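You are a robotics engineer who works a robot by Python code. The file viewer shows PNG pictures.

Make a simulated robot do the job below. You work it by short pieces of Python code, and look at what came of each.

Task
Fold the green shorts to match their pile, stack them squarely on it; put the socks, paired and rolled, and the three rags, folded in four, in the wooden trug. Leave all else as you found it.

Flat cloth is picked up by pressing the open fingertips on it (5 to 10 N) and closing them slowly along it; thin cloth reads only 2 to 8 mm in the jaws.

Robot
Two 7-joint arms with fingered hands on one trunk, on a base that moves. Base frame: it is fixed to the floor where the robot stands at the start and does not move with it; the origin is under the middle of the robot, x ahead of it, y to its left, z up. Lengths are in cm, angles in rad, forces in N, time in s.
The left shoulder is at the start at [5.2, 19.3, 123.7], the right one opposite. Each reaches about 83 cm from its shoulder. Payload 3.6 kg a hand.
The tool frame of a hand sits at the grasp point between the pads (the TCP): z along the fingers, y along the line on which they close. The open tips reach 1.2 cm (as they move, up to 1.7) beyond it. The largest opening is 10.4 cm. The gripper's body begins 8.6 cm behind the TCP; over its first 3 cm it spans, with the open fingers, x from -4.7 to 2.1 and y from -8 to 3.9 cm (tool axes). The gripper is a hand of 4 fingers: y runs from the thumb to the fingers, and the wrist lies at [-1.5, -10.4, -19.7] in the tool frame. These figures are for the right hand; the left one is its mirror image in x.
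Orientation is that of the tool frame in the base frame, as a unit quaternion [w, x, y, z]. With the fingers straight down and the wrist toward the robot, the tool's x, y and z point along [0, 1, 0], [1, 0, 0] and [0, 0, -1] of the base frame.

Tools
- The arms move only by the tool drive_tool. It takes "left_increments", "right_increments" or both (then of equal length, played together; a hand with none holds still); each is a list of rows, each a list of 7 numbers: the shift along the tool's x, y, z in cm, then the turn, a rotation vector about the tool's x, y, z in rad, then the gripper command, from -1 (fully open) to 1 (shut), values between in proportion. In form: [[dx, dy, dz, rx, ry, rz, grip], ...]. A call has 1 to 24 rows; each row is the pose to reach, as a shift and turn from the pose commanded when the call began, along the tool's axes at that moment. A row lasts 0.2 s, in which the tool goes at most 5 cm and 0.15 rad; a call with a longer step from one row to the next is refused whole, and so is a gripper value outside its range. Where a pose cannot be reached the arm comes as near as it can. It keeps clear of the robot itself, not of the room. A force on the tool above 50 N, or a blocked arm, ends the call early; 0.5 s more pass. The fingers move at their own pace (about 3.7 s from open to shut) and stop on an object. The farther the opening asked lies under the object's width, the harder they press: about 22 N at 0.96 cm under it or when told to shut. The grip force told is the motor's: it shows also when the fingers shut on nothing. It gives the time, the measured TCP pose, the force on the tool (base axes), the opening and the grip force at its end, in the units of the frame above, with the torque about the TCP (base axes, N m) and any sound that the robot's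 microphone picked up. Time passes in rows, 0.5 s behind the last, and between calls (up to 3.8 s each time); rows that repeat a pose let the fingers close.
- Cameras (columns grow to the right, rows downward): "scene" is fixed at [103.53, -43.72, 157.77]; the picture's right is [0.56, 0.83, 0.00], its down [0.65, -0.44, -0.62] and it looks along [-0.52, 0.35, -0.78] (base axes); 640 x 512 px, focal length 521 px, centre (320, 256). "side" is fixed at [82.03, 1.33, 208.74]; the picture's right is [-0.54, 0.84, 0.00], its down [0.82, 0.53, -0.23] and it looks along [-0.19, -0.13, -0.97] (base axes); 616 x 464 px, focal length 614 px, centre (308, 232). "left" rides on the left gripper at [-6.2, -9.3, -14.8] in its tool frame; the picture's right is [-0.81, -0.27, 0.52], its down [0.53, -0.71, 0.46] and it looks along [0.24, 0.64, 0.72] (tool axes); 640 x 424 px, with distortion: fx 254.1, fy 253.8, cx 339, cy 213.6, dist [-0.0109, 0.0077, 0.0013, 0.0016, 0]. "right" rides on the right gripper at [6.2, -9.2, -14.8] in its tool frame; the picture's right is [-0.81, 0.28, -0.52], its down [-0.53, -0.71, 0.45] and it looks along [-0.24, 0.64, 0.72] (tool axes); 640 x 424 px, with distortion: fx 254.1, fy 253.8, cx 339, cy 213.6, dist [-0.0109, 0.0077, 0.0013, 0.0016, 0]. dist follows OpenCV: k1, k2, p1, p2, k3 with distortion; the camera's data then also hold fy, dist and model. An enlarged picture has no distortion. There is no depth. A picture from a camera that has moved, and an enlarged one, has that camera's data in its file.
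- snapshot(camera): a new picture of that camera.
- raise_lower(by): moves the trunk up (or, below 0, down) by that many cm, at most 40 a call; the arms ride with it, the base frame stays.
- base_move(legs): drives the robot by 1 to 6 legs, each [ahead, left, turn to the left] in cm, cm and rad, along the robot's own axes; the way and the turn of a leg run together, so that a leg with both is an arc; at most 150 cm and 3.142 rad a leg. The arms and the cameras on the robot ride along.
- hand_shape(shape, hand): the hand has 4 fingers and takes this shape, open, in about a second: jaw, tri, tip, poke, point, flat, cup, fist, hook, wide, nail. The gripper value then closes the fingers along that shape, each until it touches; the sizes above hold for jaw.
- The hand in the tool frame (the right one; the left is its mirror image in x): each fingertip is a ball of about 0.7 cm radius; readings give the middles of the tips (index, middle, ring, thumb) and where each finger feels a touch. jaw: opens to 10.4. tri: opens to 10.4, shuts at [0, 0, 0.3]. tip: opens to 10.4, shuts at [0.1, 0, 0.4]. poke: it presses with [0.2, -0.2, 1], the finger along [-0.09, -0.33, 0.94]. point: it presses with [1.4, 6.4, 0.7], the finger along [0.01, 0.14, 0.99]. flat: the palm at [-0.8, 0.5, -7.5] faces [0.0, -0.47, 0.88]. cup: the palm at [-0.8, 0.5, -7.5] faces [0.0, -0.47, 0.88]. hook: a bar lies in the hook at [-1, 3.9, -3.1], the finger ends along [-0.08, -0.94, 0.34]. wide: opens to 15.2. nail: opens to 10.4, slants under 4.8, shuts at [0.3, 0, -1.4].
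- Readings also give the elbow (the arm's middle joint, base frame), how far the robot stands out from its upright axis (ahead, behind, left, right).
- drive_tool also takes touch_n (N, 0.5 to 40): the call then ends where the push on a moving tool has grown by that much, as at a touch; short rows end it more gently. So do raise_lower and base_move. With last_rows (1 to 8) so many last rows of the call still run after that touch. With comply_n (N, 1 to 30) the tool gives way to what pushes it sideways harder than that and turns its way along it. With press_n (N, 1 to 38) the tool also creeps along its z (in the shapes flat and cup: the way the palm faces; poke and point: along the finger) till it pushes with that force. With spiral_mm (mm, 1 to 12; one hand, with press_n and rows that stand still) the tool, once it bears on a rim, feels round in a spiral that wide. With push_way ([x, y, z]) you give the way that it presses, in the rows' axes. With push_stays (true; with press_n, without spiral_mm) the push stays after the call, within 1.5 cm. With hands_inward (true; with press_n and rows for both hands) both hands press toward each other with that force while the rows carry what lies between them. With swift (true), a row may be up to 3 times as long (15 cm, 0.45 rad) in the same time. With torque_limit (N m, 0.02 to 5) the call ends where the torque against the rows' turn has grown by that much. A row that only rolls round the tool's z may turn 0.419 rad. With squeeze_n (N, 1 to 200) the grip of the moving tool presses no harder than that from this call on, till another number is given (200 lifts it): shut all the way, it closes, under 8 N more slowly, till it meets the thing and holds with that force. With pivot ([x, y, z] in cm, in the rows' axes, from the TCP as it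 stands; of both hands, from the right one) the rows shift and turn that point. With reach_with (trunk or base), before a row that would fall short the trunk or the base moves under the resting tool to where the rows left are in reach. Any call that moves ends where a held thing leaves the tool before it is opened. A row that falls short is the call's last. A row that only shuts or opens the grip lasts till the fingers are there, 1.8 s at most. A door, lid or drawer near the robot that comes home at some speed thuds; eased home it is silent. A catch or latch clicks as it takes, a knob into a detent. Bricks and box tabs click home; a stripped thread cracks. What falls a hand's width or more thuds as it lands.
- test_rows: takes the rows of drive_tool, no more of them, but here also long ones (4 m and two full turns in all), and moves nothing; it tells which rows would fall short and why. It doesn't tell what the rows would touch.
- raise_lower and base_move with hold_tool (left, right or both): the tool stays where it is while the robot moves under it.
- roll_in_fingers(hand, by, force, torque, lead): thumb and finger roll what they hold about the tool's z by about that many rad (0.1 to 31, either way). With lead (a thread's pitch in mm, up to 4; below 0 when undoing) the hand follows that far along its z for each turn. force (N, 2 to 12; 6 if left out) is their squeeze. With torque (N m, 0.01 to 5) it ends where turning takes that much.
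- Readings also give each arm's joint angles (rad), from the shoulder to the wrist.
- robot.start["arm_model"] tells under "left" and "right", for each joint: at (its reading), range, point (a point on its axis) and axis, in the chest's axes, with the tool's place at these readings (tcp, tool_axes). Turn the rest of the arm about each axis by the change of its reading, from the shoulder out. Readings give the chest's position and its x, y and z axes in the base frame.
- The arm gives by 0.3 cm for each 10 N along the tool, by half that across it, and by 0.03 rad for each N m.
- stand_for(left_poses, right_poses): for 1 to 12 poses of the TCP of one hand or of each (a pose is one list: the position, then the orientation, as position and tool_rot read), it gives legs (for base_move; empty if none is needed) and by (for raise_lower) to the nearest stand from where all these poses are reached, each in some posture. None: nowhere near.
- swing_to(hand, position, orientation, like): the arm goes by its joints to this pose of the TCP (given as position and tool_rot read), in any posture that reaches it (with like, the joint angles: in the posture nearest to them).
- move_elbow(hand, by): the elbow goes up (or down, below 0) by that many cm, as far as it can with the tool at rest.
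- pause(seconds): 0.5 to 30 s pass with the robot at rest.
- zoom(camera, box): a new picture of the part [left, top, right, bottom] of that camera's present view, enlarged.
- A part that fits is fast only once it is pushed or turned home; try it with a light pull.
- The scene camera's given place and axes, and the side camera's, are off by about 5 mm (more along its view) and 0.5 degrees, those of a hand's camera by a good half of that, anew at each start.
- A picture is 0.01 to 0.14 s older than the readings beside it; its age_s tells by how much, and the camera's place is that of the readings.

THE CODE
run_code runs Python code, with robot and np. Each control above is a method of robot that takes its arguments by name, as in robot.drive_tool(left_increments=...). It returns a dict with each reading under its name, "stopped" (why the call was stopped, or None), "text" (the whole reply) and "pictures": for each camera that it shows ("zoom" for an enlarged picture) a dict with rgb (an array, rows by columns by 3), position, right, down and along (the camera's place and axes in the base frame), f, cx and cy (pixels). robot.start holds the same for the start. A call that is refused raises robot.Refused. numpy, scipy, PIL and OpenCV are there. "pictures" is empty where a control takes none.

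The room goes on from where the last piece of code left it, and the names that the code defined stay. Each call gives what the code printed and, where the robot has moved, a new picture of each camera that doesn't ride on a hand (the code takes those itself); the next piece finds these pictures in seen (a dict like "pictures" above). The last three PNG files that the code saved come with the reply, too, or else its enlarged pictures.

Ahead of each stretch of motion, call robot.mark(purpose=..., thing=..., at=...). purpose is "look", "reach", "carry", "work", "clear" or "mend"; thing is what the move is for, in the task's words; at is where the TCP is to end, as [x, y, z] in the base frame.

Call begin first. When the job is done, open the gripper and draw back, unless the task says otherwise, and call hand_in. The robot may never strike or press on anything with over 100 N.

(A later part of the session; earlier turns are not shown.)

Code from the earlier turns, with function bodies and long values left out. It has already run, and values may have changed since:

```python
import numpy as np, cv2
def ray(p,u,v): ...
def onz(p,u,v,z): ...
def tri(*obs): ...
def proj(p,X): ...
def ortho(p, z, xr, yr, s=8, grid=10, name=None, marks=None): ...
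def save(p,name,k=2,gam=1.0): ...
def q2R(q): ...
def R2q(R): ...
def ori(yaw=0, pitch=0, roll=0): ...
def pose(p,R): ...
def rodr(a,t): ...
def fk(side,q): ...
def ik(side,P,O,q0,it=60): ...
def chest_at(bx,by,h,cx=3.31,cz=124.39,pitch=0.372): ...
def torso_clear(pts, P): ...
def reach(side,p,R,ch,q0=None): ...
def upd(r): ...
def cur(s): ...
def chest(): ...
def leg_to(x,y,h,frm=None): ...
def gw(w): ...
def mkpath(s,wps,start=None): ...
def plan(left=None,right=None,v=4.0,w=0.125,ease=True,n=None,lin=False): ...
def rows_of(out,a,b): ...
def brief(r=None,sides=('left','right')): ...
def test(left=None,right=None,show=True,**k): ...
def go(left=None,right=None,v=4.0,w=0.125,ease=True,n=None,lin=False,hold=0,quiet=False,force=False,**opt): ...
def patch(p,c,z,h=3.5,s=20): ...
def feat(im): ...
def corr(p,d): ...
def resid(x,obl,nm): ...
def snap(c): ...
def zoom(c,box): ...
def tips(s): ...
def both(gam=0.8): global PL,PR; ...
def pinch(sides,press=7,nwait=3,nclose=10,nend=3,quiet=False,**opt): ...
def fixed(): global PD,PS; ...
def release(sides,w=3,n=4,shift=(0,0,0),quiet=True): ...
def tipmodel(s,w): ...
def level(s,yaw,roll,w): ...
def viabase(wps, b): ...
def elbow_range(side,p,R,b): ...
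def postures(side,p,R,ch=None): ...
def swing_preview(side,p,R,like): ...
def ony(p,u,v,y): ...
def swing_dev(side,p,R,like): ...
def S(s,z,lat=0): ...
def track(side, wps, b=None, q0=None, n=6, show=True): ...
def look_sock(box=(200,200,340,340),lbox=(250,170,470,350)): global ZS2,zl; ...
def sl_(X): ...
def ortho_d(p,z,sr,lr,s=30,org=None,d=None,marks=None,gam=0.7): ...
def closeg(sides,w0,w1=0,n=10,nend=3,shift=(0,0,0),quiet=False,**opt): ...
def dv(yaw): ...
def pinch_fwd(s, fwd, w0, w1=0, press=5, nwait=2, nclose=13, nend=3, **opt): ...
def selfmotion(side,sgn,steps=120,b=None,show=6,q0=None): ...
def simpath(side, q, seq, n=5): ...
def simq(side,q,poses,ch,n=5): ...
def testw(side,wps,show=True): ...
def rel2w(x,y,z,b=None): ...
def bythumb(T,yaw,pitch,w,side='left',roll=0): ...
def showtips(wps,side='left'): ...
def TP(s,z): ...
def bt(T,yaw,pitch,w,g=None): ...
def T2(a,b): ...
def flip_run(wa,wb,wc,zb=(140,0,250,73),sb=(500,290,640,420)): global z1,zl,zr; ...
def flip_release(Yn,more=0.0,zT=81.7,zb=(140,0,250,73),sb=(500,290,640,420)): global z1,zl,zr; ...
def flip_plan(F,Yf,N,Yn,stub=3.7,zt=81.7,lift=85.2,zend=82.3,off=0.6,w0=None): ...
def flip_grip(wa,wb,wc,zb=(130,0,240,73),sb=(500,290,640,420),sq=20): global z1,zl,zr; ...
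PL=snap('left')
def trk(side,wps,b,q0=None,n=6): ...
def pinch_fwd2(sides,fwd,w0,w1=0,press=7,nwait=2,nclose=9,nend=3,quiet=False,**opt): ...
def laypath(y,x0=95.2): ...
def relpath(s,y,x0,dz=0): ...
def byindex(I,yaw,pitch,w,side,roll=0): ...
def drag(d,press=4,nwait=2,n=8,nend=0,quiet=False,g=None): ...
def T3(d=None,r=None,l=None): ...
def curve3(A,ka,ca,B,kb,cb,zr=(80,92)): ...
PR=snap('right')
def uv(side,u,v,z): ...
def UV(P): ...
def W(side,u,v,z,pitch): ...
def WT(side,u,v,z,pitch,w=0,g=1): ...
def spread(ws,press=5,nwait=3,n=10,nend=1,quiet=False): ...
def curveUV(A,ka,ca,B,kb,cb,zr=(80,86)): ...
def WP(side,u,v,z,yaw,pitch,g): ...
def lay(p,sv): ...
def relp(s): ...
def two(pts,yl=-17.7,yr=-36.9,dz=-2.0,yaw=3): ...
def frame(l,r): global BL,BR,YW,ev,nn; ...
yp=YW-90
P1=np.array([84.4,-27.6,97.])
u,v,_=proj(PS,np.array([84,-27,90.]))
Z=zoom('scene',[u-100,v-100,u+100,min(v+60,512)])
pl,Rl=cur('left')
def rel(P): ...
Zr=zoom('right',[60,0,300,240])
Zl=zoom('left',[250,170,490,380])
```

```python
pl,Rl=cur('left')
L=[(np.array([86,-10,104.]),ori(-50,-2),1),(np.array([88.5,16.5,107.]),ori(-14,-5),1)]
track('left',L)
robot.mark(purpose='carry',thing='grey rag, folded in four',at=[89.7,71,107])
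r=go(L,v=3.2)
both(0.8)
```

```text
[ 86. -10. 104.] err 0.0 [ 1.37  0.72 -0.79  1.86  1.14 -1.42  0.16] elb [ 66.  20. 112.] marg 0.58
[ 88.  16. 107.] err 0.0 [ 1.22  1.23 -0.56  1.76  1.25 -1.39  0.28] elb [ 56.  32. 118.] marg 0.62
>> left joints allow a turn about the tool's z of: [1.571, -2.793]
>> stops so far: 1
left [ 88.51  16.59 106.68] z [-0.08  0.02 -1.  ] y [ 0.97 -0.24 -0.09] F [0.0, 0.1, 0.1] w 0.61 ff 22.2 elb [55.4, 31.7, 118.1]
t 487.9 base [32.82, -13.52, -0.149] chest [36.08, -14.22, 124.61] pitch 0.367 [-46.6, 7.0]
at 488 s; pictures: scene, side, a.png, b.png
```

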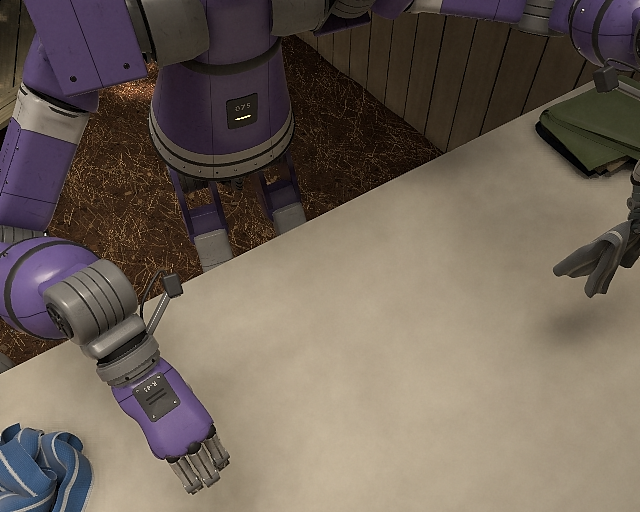

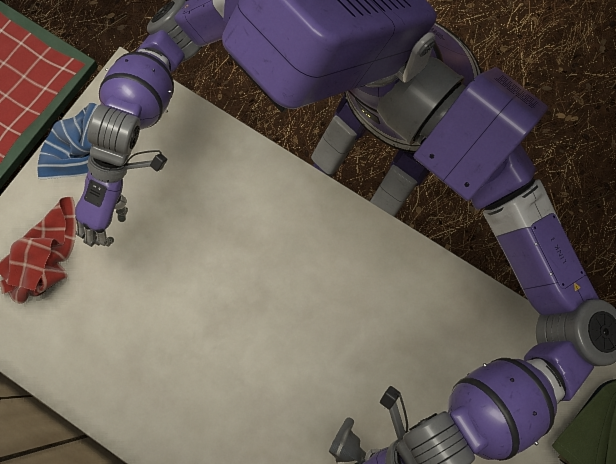

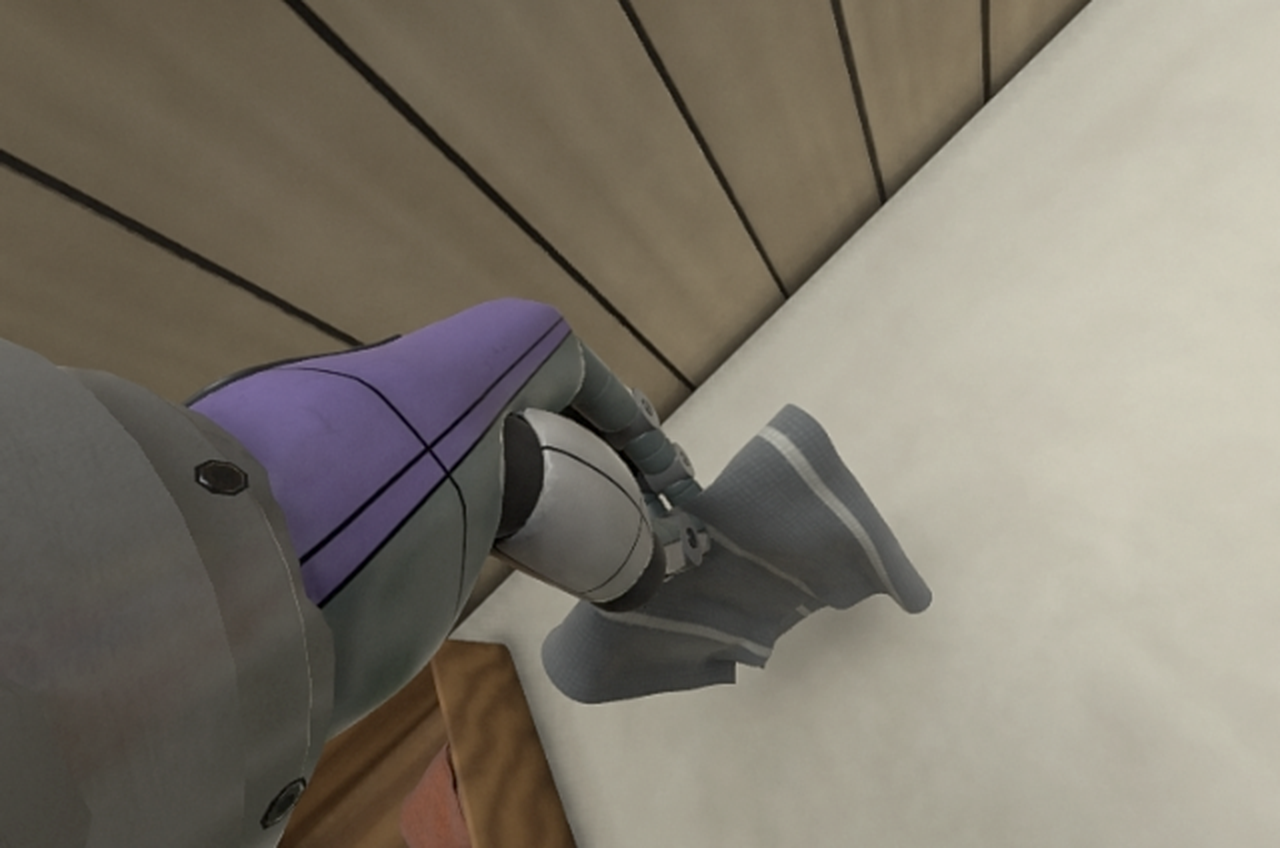

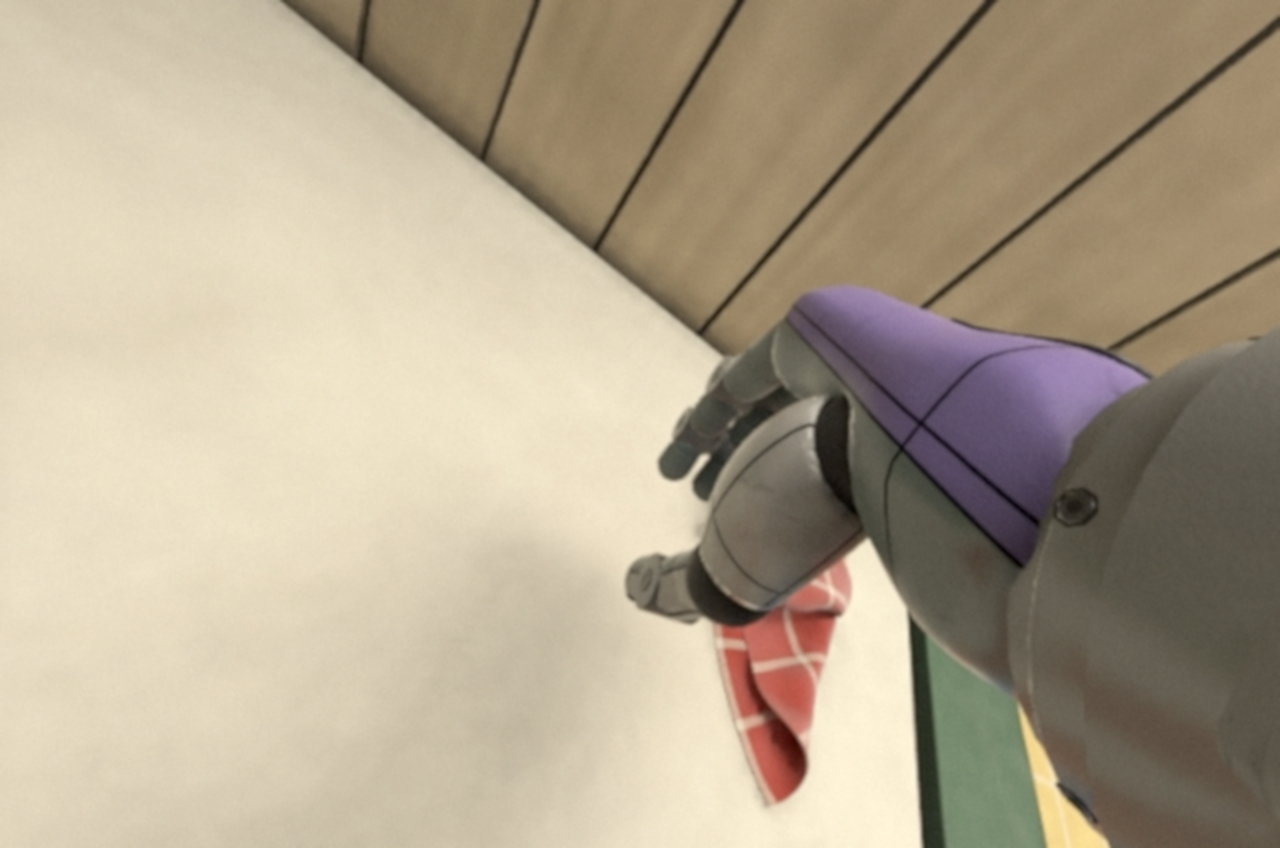

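```python
r=upd(robot.base_move(legs=[leg_to(34.2,41.0,-0.149)])); brief(r)
both(0.8)
ortho(PL,81,(78,115),(40,90),s=18,grid=5,name='c.png');
```

```text
>> stops so far: 1
left [ 89.56  73.09 106.7 ] z [-0.09  0.01 -1.  ] y [ 0.97 -0.23 -0.09] F [0.0, 0.6, 0.2] w 0.61 ff 21.9 elb [56.4, 87.8, 118.1]
right [80.87 12.47 94.99] z [ 0.13  0.01 -0.99] y [0.98 0.11 0.13] F [0.3, -0.1, -0.2] w 3.24 ff 0.1 elb [42.9, 1.4, 101.5]
t 493.9 base [34.04, 42.12, -0.138] chest [37.54, 41.68, 124.61] pitch 0.367 [-46.6, 7.0]
at 494 s; pictures: scene, side, a.png, b.png, c.png
```

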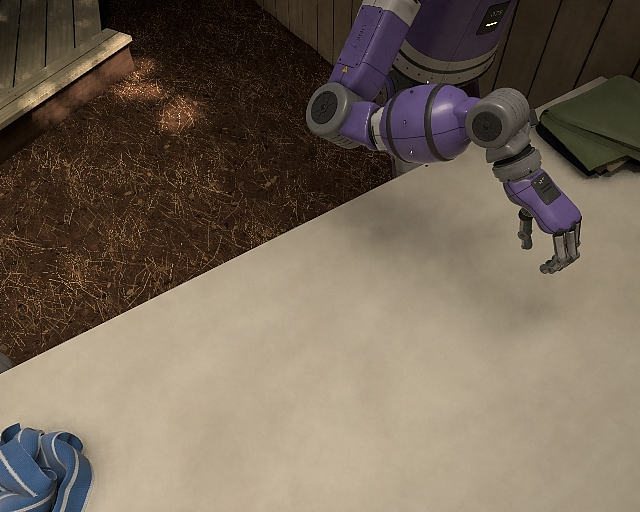

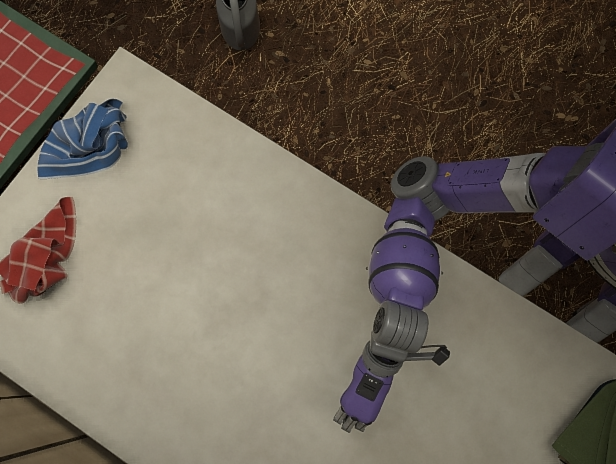

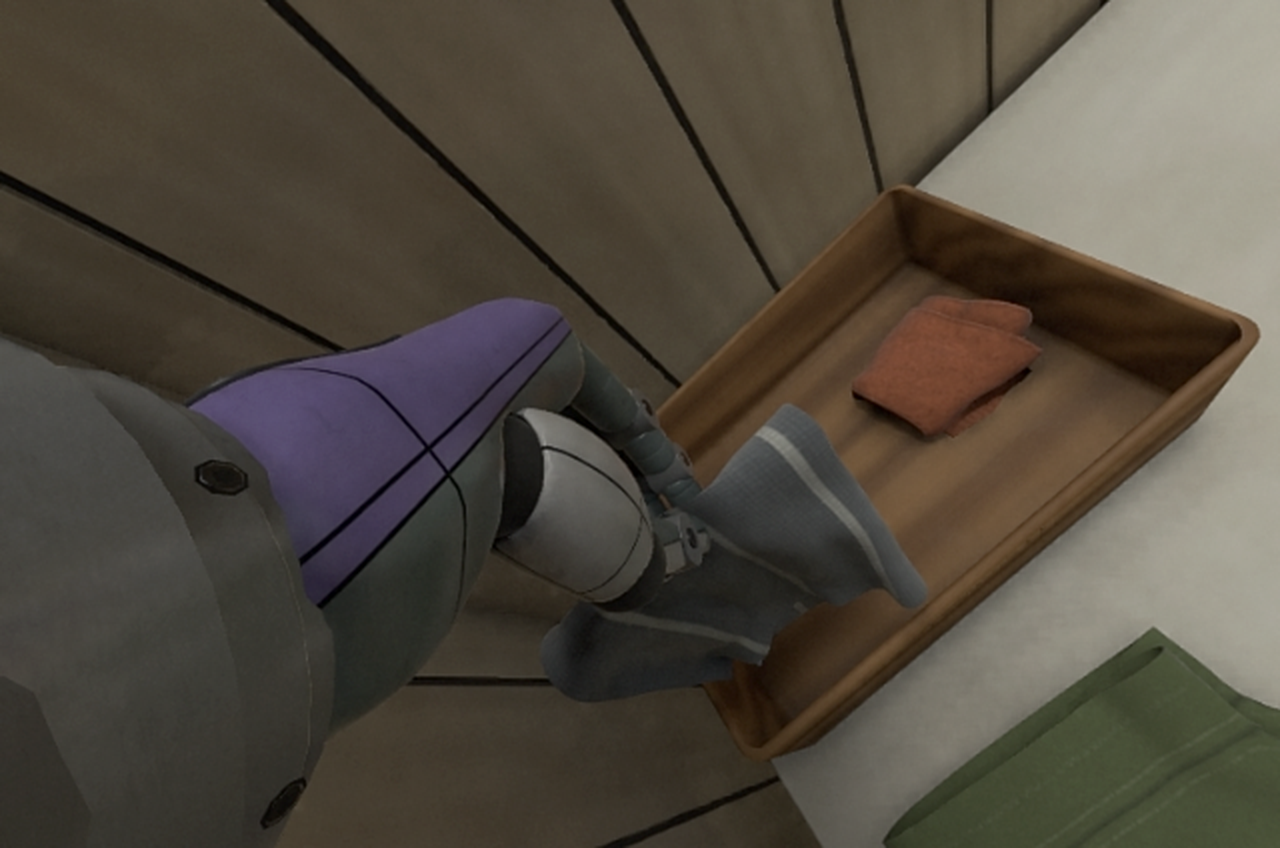

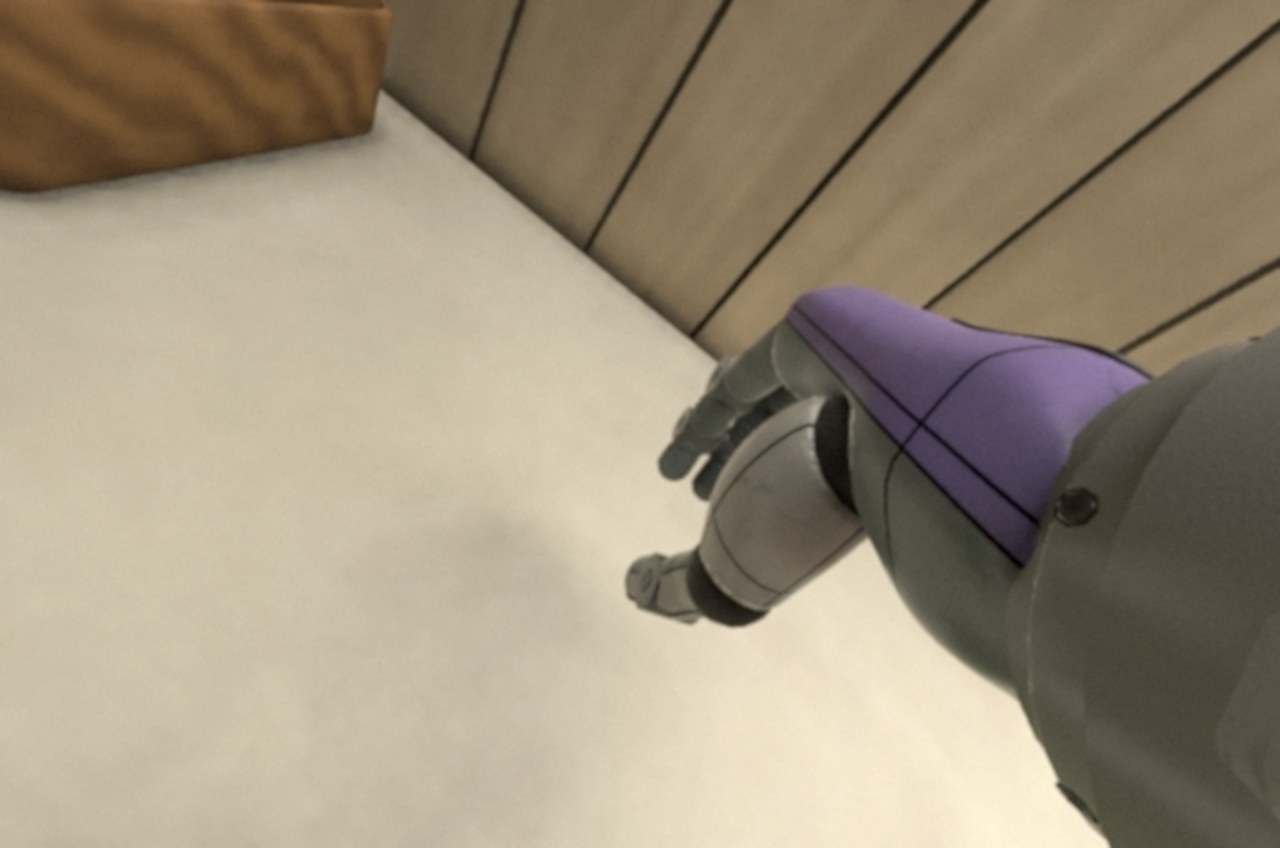

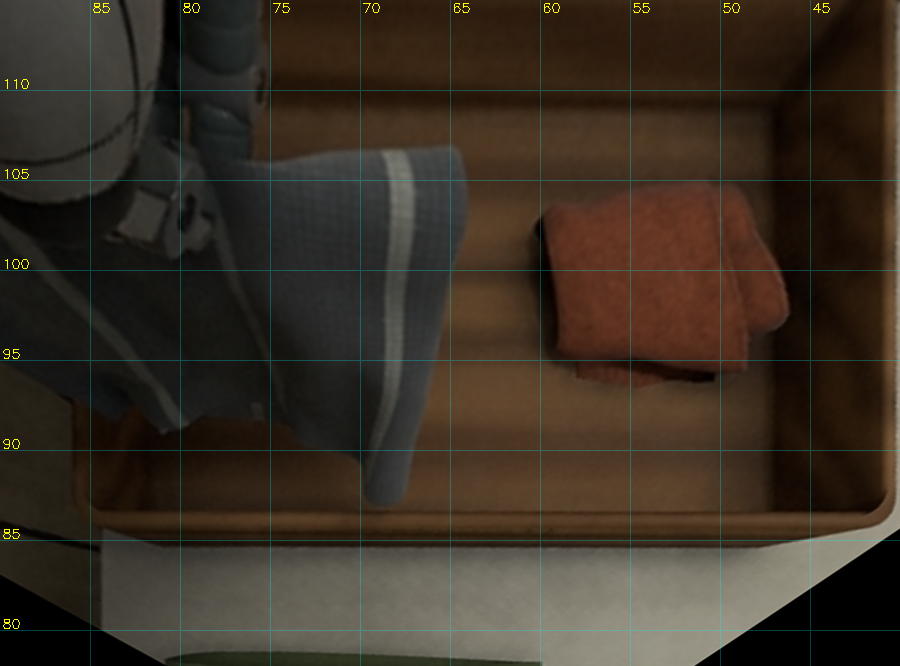

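```python
Y0=71.3
R_=ori(-14,-5)
L=[(np.array([90.2,Y0+0.5,102.5]),R_,1),(np.array([89.2,Y0,98.5]),R_,1),(np.array([88.7,Y0,96.0]),R_,1),(np.array([90.5,Y0,94.3]),R_,1),(np.array([94,Y0,92.2]),R_,1)]
track('left',L+[(np.array([102.3,Y0,83.2]),R_,1)])
robot.mark(purpose='carry',thing='grey rag, folded in four',at=[102.3,Y0,83.2])
r=go(L,v=1.8)
both(0.7)
ortho(PL,82,(78,115),(50,90),s=22,grid=5,name='b.png');
```

```text
[ 90.  72. 102.] err 0.0 [ 1.15  1.21 -0.61  1.76  1.19 -1.28  0.3 ] elb [ 57.  87. 117.] marg 0.72
[89. 71. 98.] err 0.0 [ 1.05  1.23 -0.63  1.8   1.15 -1.17  0.34] elb [ 55.  88. 116.] marg 0.71
[89. 71. 96.] err 0.0 [ 0.99  1.24 -0.65  1.8   1.12 -1.1   0.36] elb [ 55.  88. 116.] marg 0.71
[90. 71. 94.] err 0.0 [ 1.01  1.17 -0.67  1.71  1.09 -1.09  0.31] elb [ 56.  87. 114.] marg 0.8
[94. 71. 92.] err 0.0 [ 1.08  1.04 -0.7   1.52  1.06 -1.08  0.21] elb [ 59.  84. 112.] marg 0.92
[102.  71.  83.] err 0.0 [ 1.26  0.66 -0.76  0.78  1.07 -0.88 -0.2 ] elb [ 66.  75. 109.] marg 0.75
>> left joints allow a turn about the tool's z of: [1.222, -2.443]
>> stops so far: 1
left [93.97 71.31 92.14] z [-0.09  0.02 -1.  ] y [ 0.97 -0.24 -0.09] F [0.4, 0.7, 0.4] w 0.61 ff 22.0 elb [58.6, 84.3, 111.9]
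t 497.2 base [34.04, 42.14, -0.138] chest [37.53, 41.75, 124.61] pitch 0.367 [-46.6, 7.0]
at 497 s; pictures: scene, side, a.png, b.png
```

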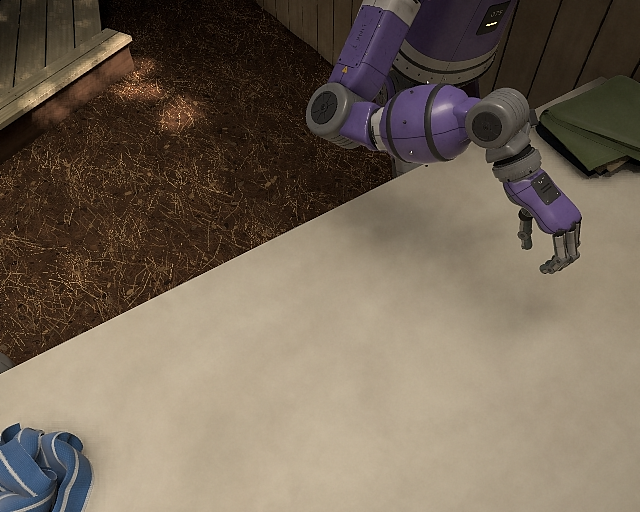

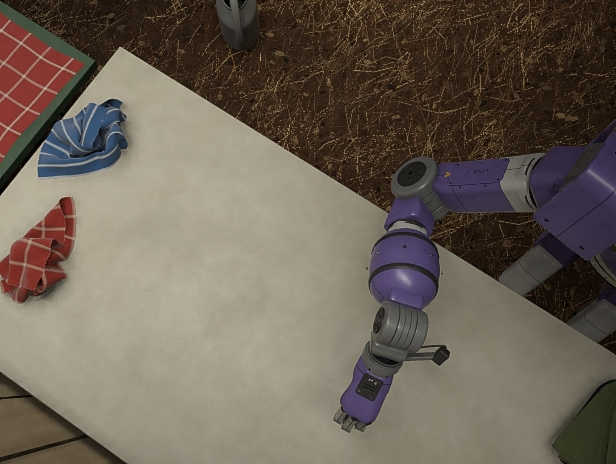

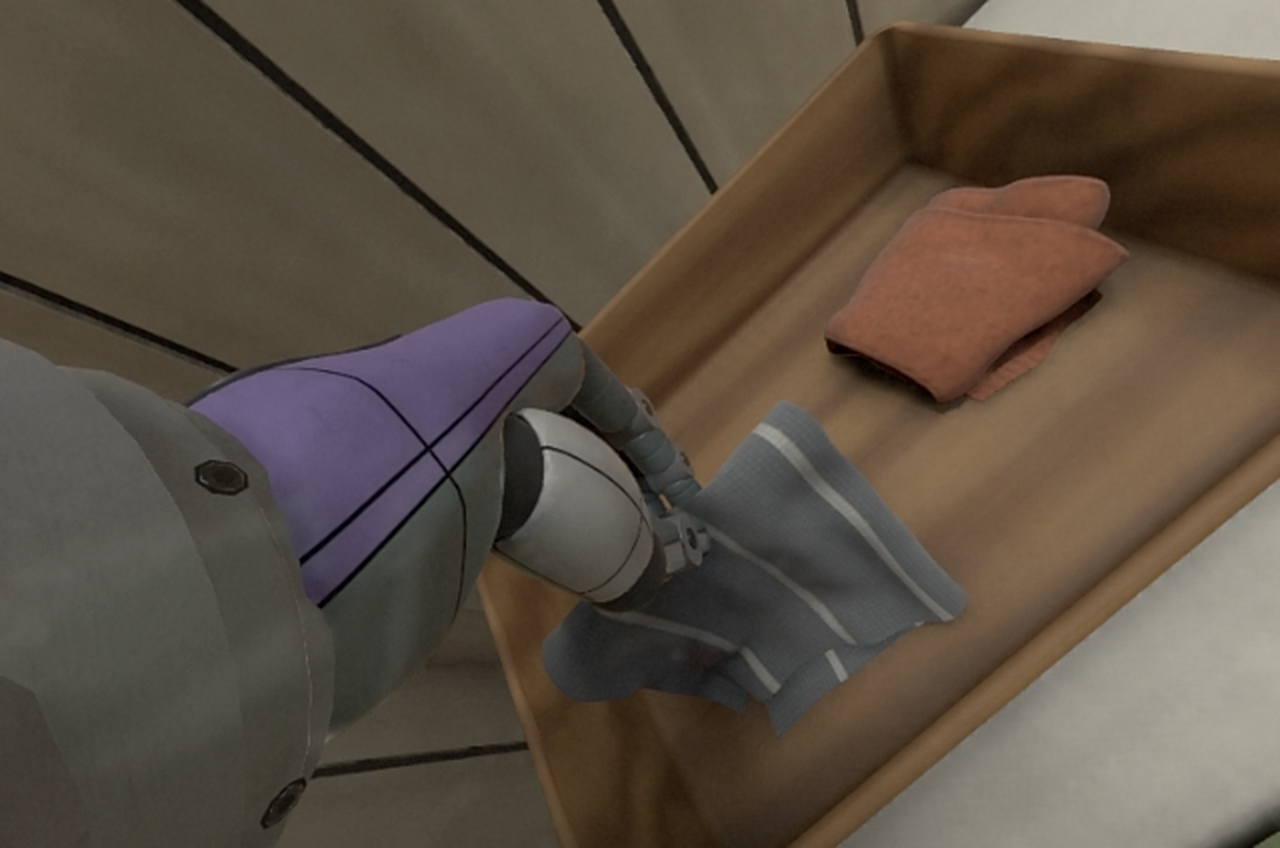

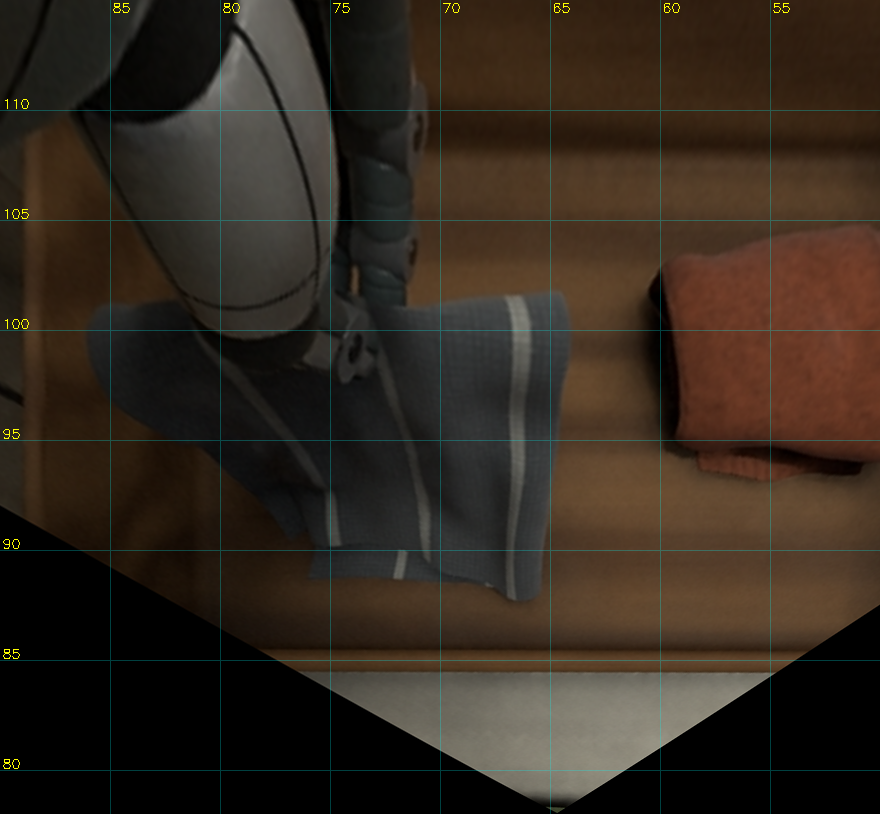

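```python
L=[(np.array([98.3,Y0,88.6]),R_,1),(np.array([101.3,Y0,85.3]),R_,1),(np.array([102.5,Y0,83.4]),R_,1)]
r=go(L,v=1.6,touch_n=8)
both(0.7)
ortho(PL,82,(78,115),(50,90),s=22,grid=5,name='b.png');print(tips('left'))
```

```text
>> left joints allow a turn about the tool's z of: [0.175, -1.396]
>> stops so far: 1
left [102.51  71.36  83.45] z [-0.08  0.03 -1.  ] y [ 0.97 -0.24 -0.08] F [0.1, 0.4, 0.2] w 0.61 ff 21.9 elb [65.9, 74.7, 109.31]
t 503.2 base [34.04, 42.14, -0.138] chest [37.53, 41.75, 124.61] pitch 0.367 [-46.6, 7.0]
[[103.4   70.56  82.95]
 [103.56  72.11  83.05]
 [103.77  73.96  83.32]
 [102.24  71.46  83.52]]
at 503 s; pictures: scene, side, a.png, b.png
```

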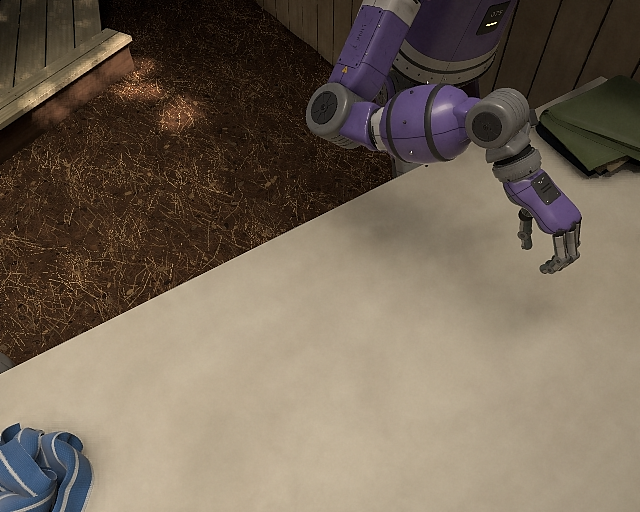

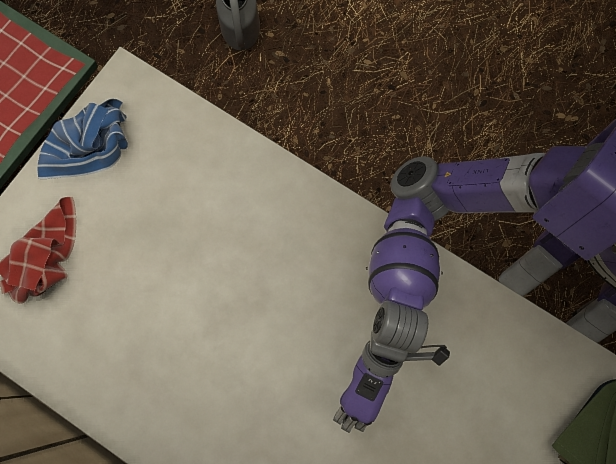

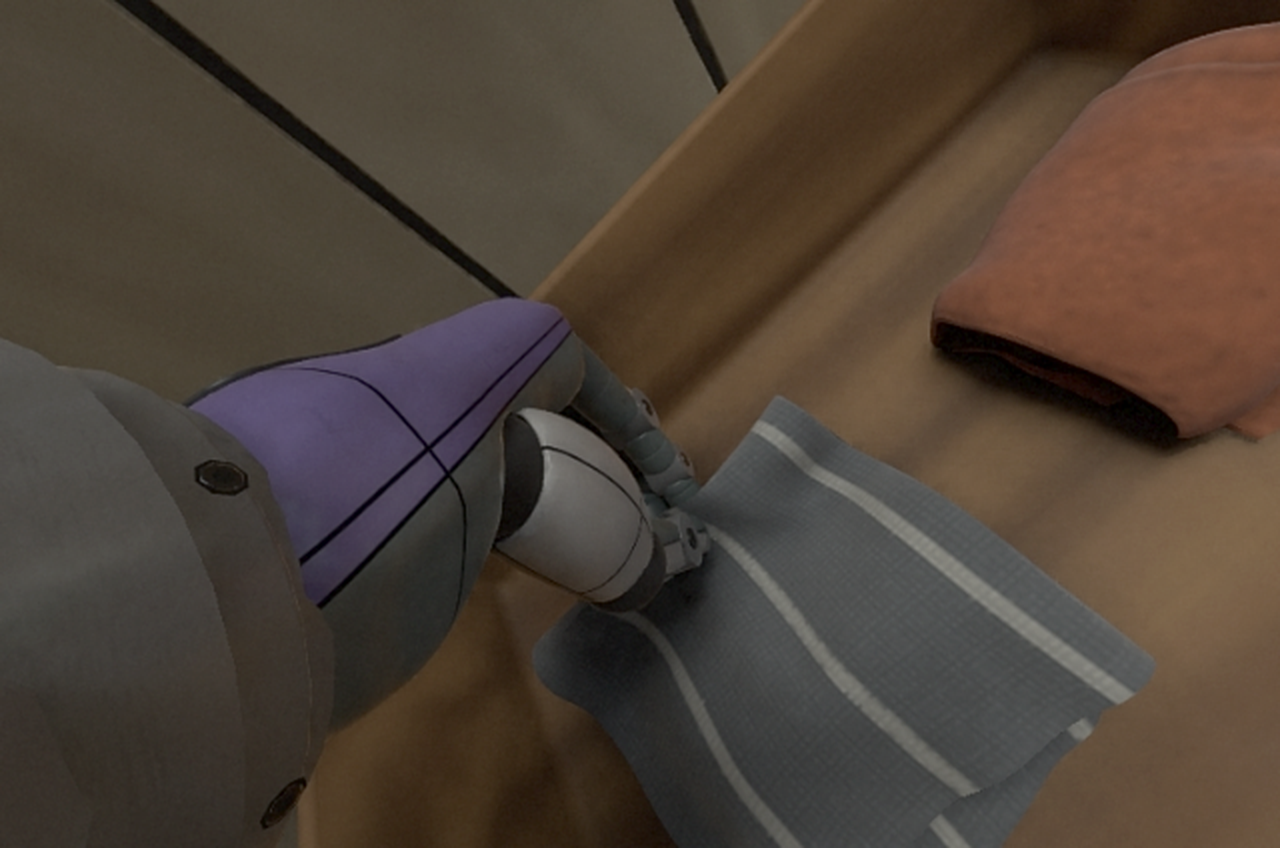

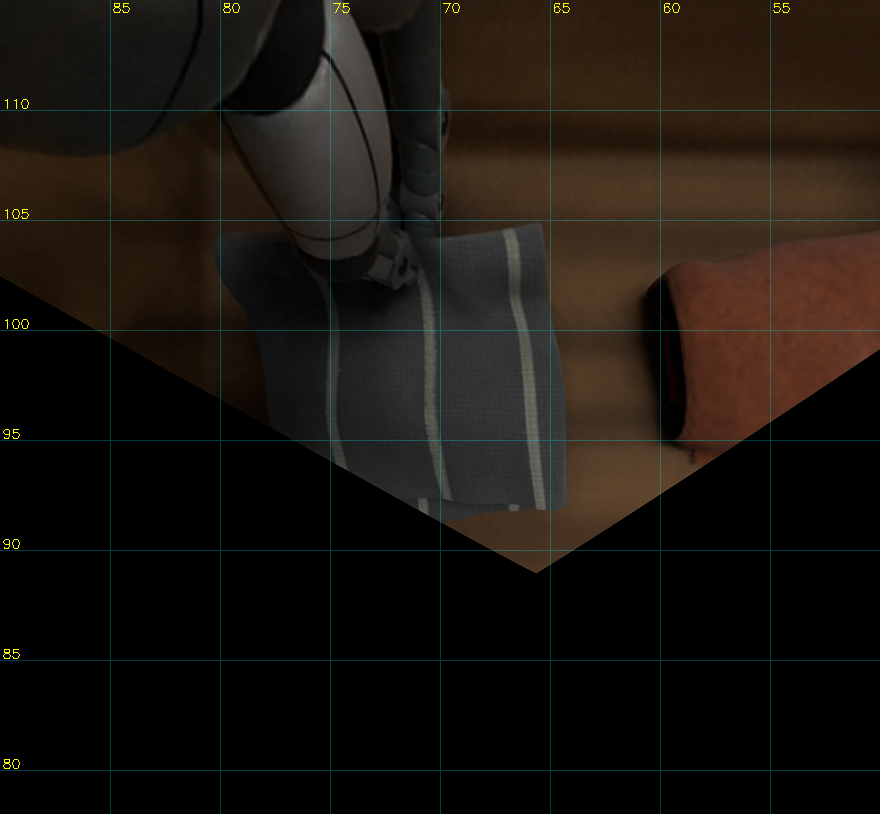

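```python
pl,Rl=cur('left')
robot.mark(purpose='clear',thing='grey rag',at=[95,68,99])
r=release(['left'],w=2.8,n=4,shift=(0,0,0.2))
both(0.7)
pl,Rl=cur('left')
r=go([(pl+[-0.2,0,3],R_,gw(2.8)),(np.array([99.5,70.5,93.]),R_,gw(3)),(np.array([94,68,99.]),ori(-12,-3),gw(3))],v=3)
PL2=snap('left'); save(PL2,'b.png',2,0.7)
ortho(PL2,82,(78,115),(50,90),s=22,grid=5,name='c.png');
```

```text
>> left joints allow a turn about the tool's z of: [1.571, -2.618]
>> stops so far: 1
left [94.03 68.06 99.03] z [-0.05  0.01 -1.  ] y [ 0.98 -0.21 -0.06] F [0.3, 0.4, 0.2] w 2.97 ff 0.0 elb [59.8, 84.2, 113.6]
t 506.8 base [34.04, 42.14, -0.138] chest [37.52, 41.76, 124.65] pitch 0.366 [-46.6, 7.0]
at 507 s; pictures: scene, side, a.png, b.png, c.png
```

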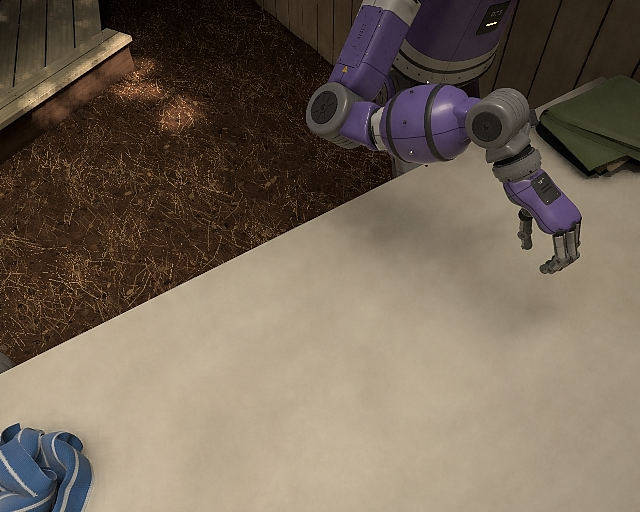

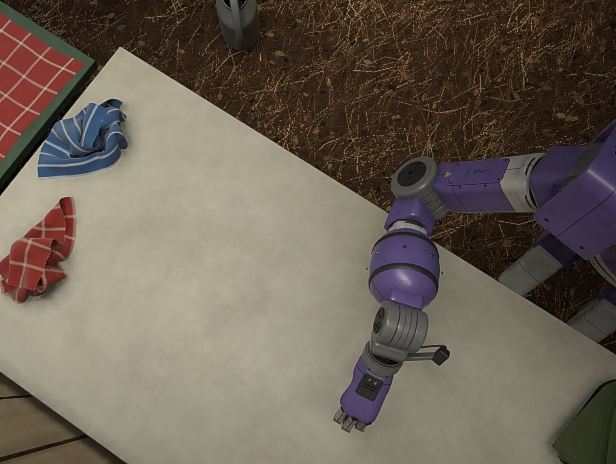

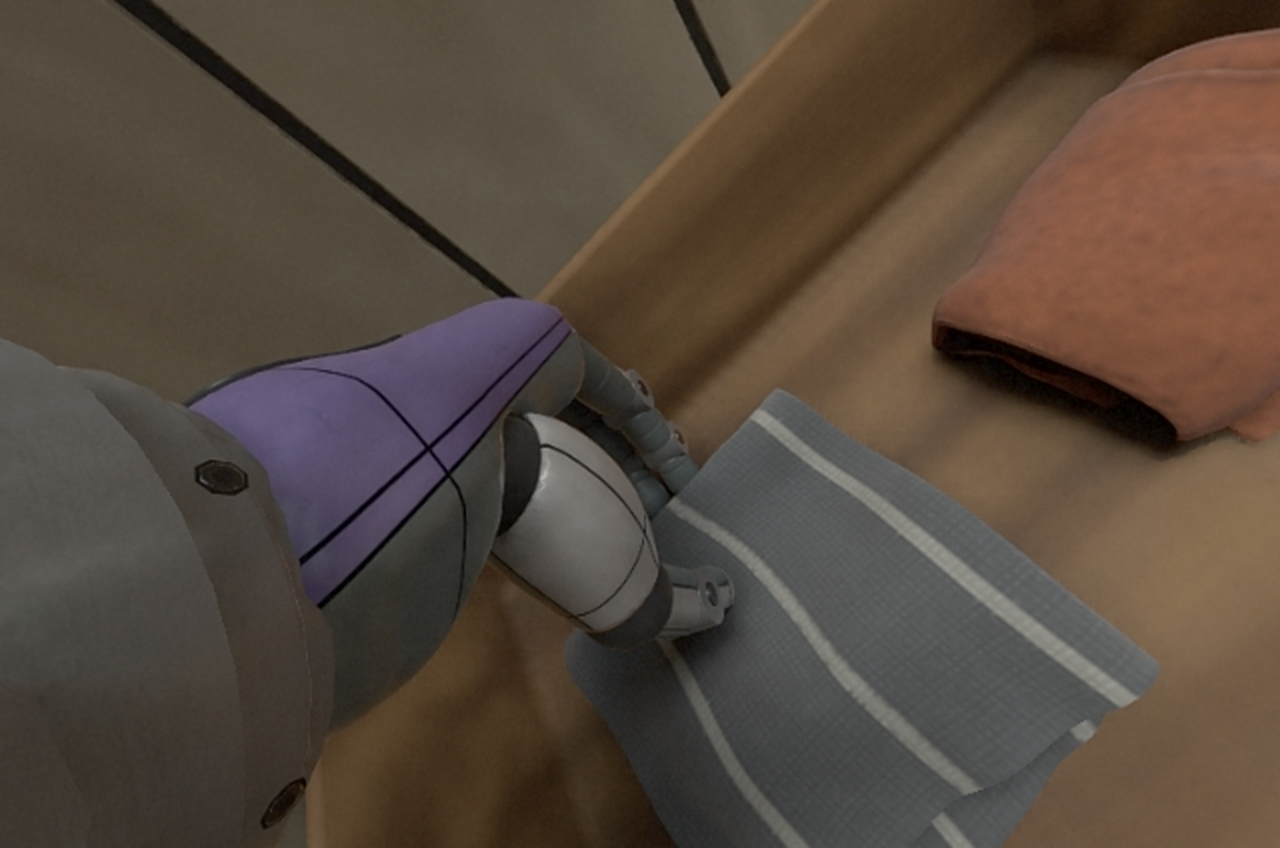

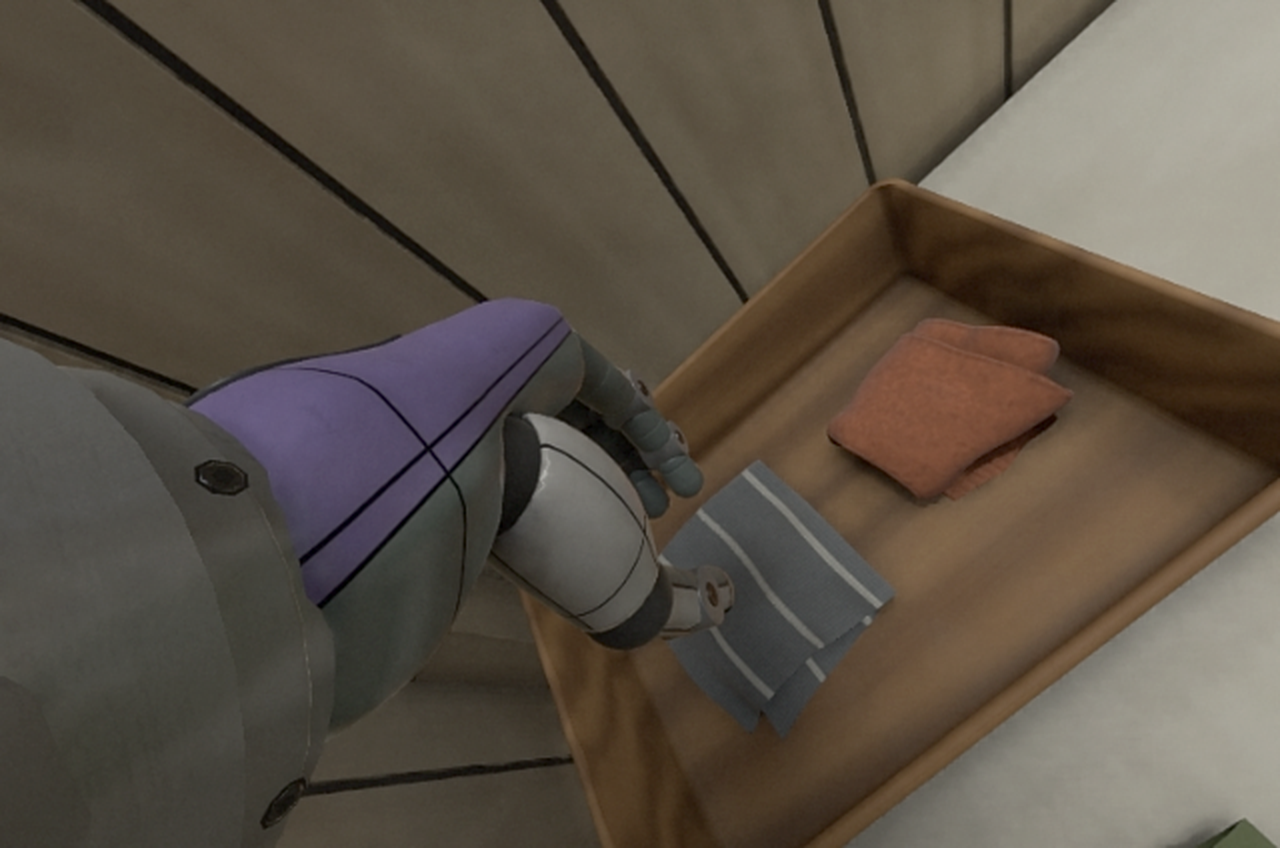

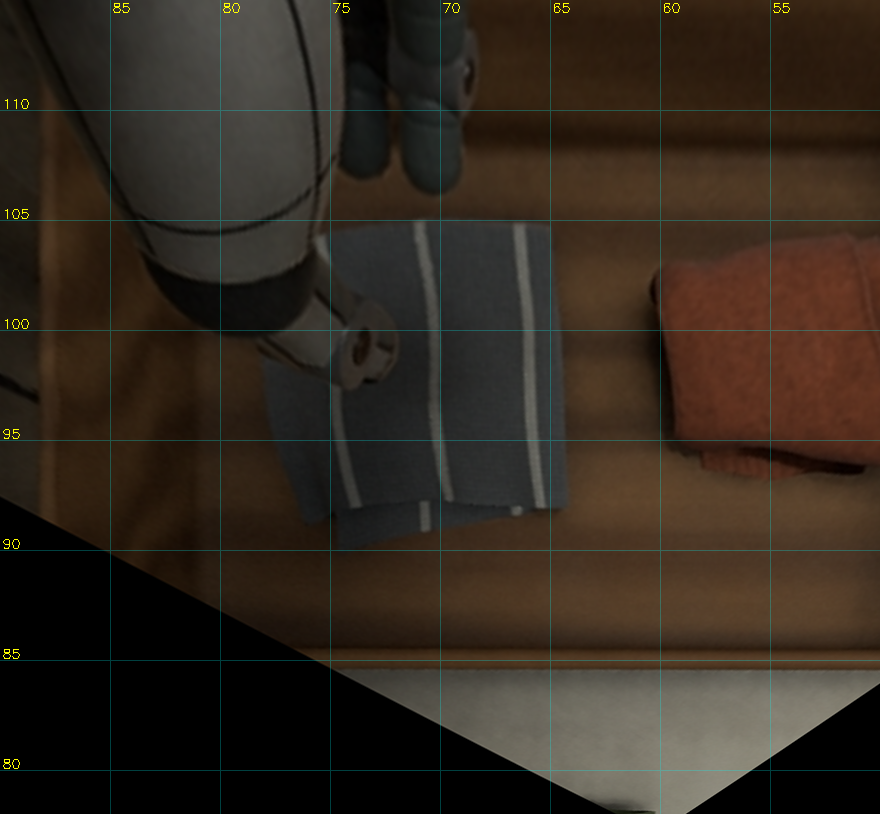

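```python
Zl=zoom('left',[310,215,470,385]); save(Zl,'a.png',1.6,0.6)
ZR=zoom('side',[0,190,120,310]); save(ZR,'b.png',2,0.7)
ZB=zoom('side',[25,85,145,190]); save(ZB,'c.png',2,0.7)
```

```text
at 507 s; pictures: a.png, b.png, c.png
```

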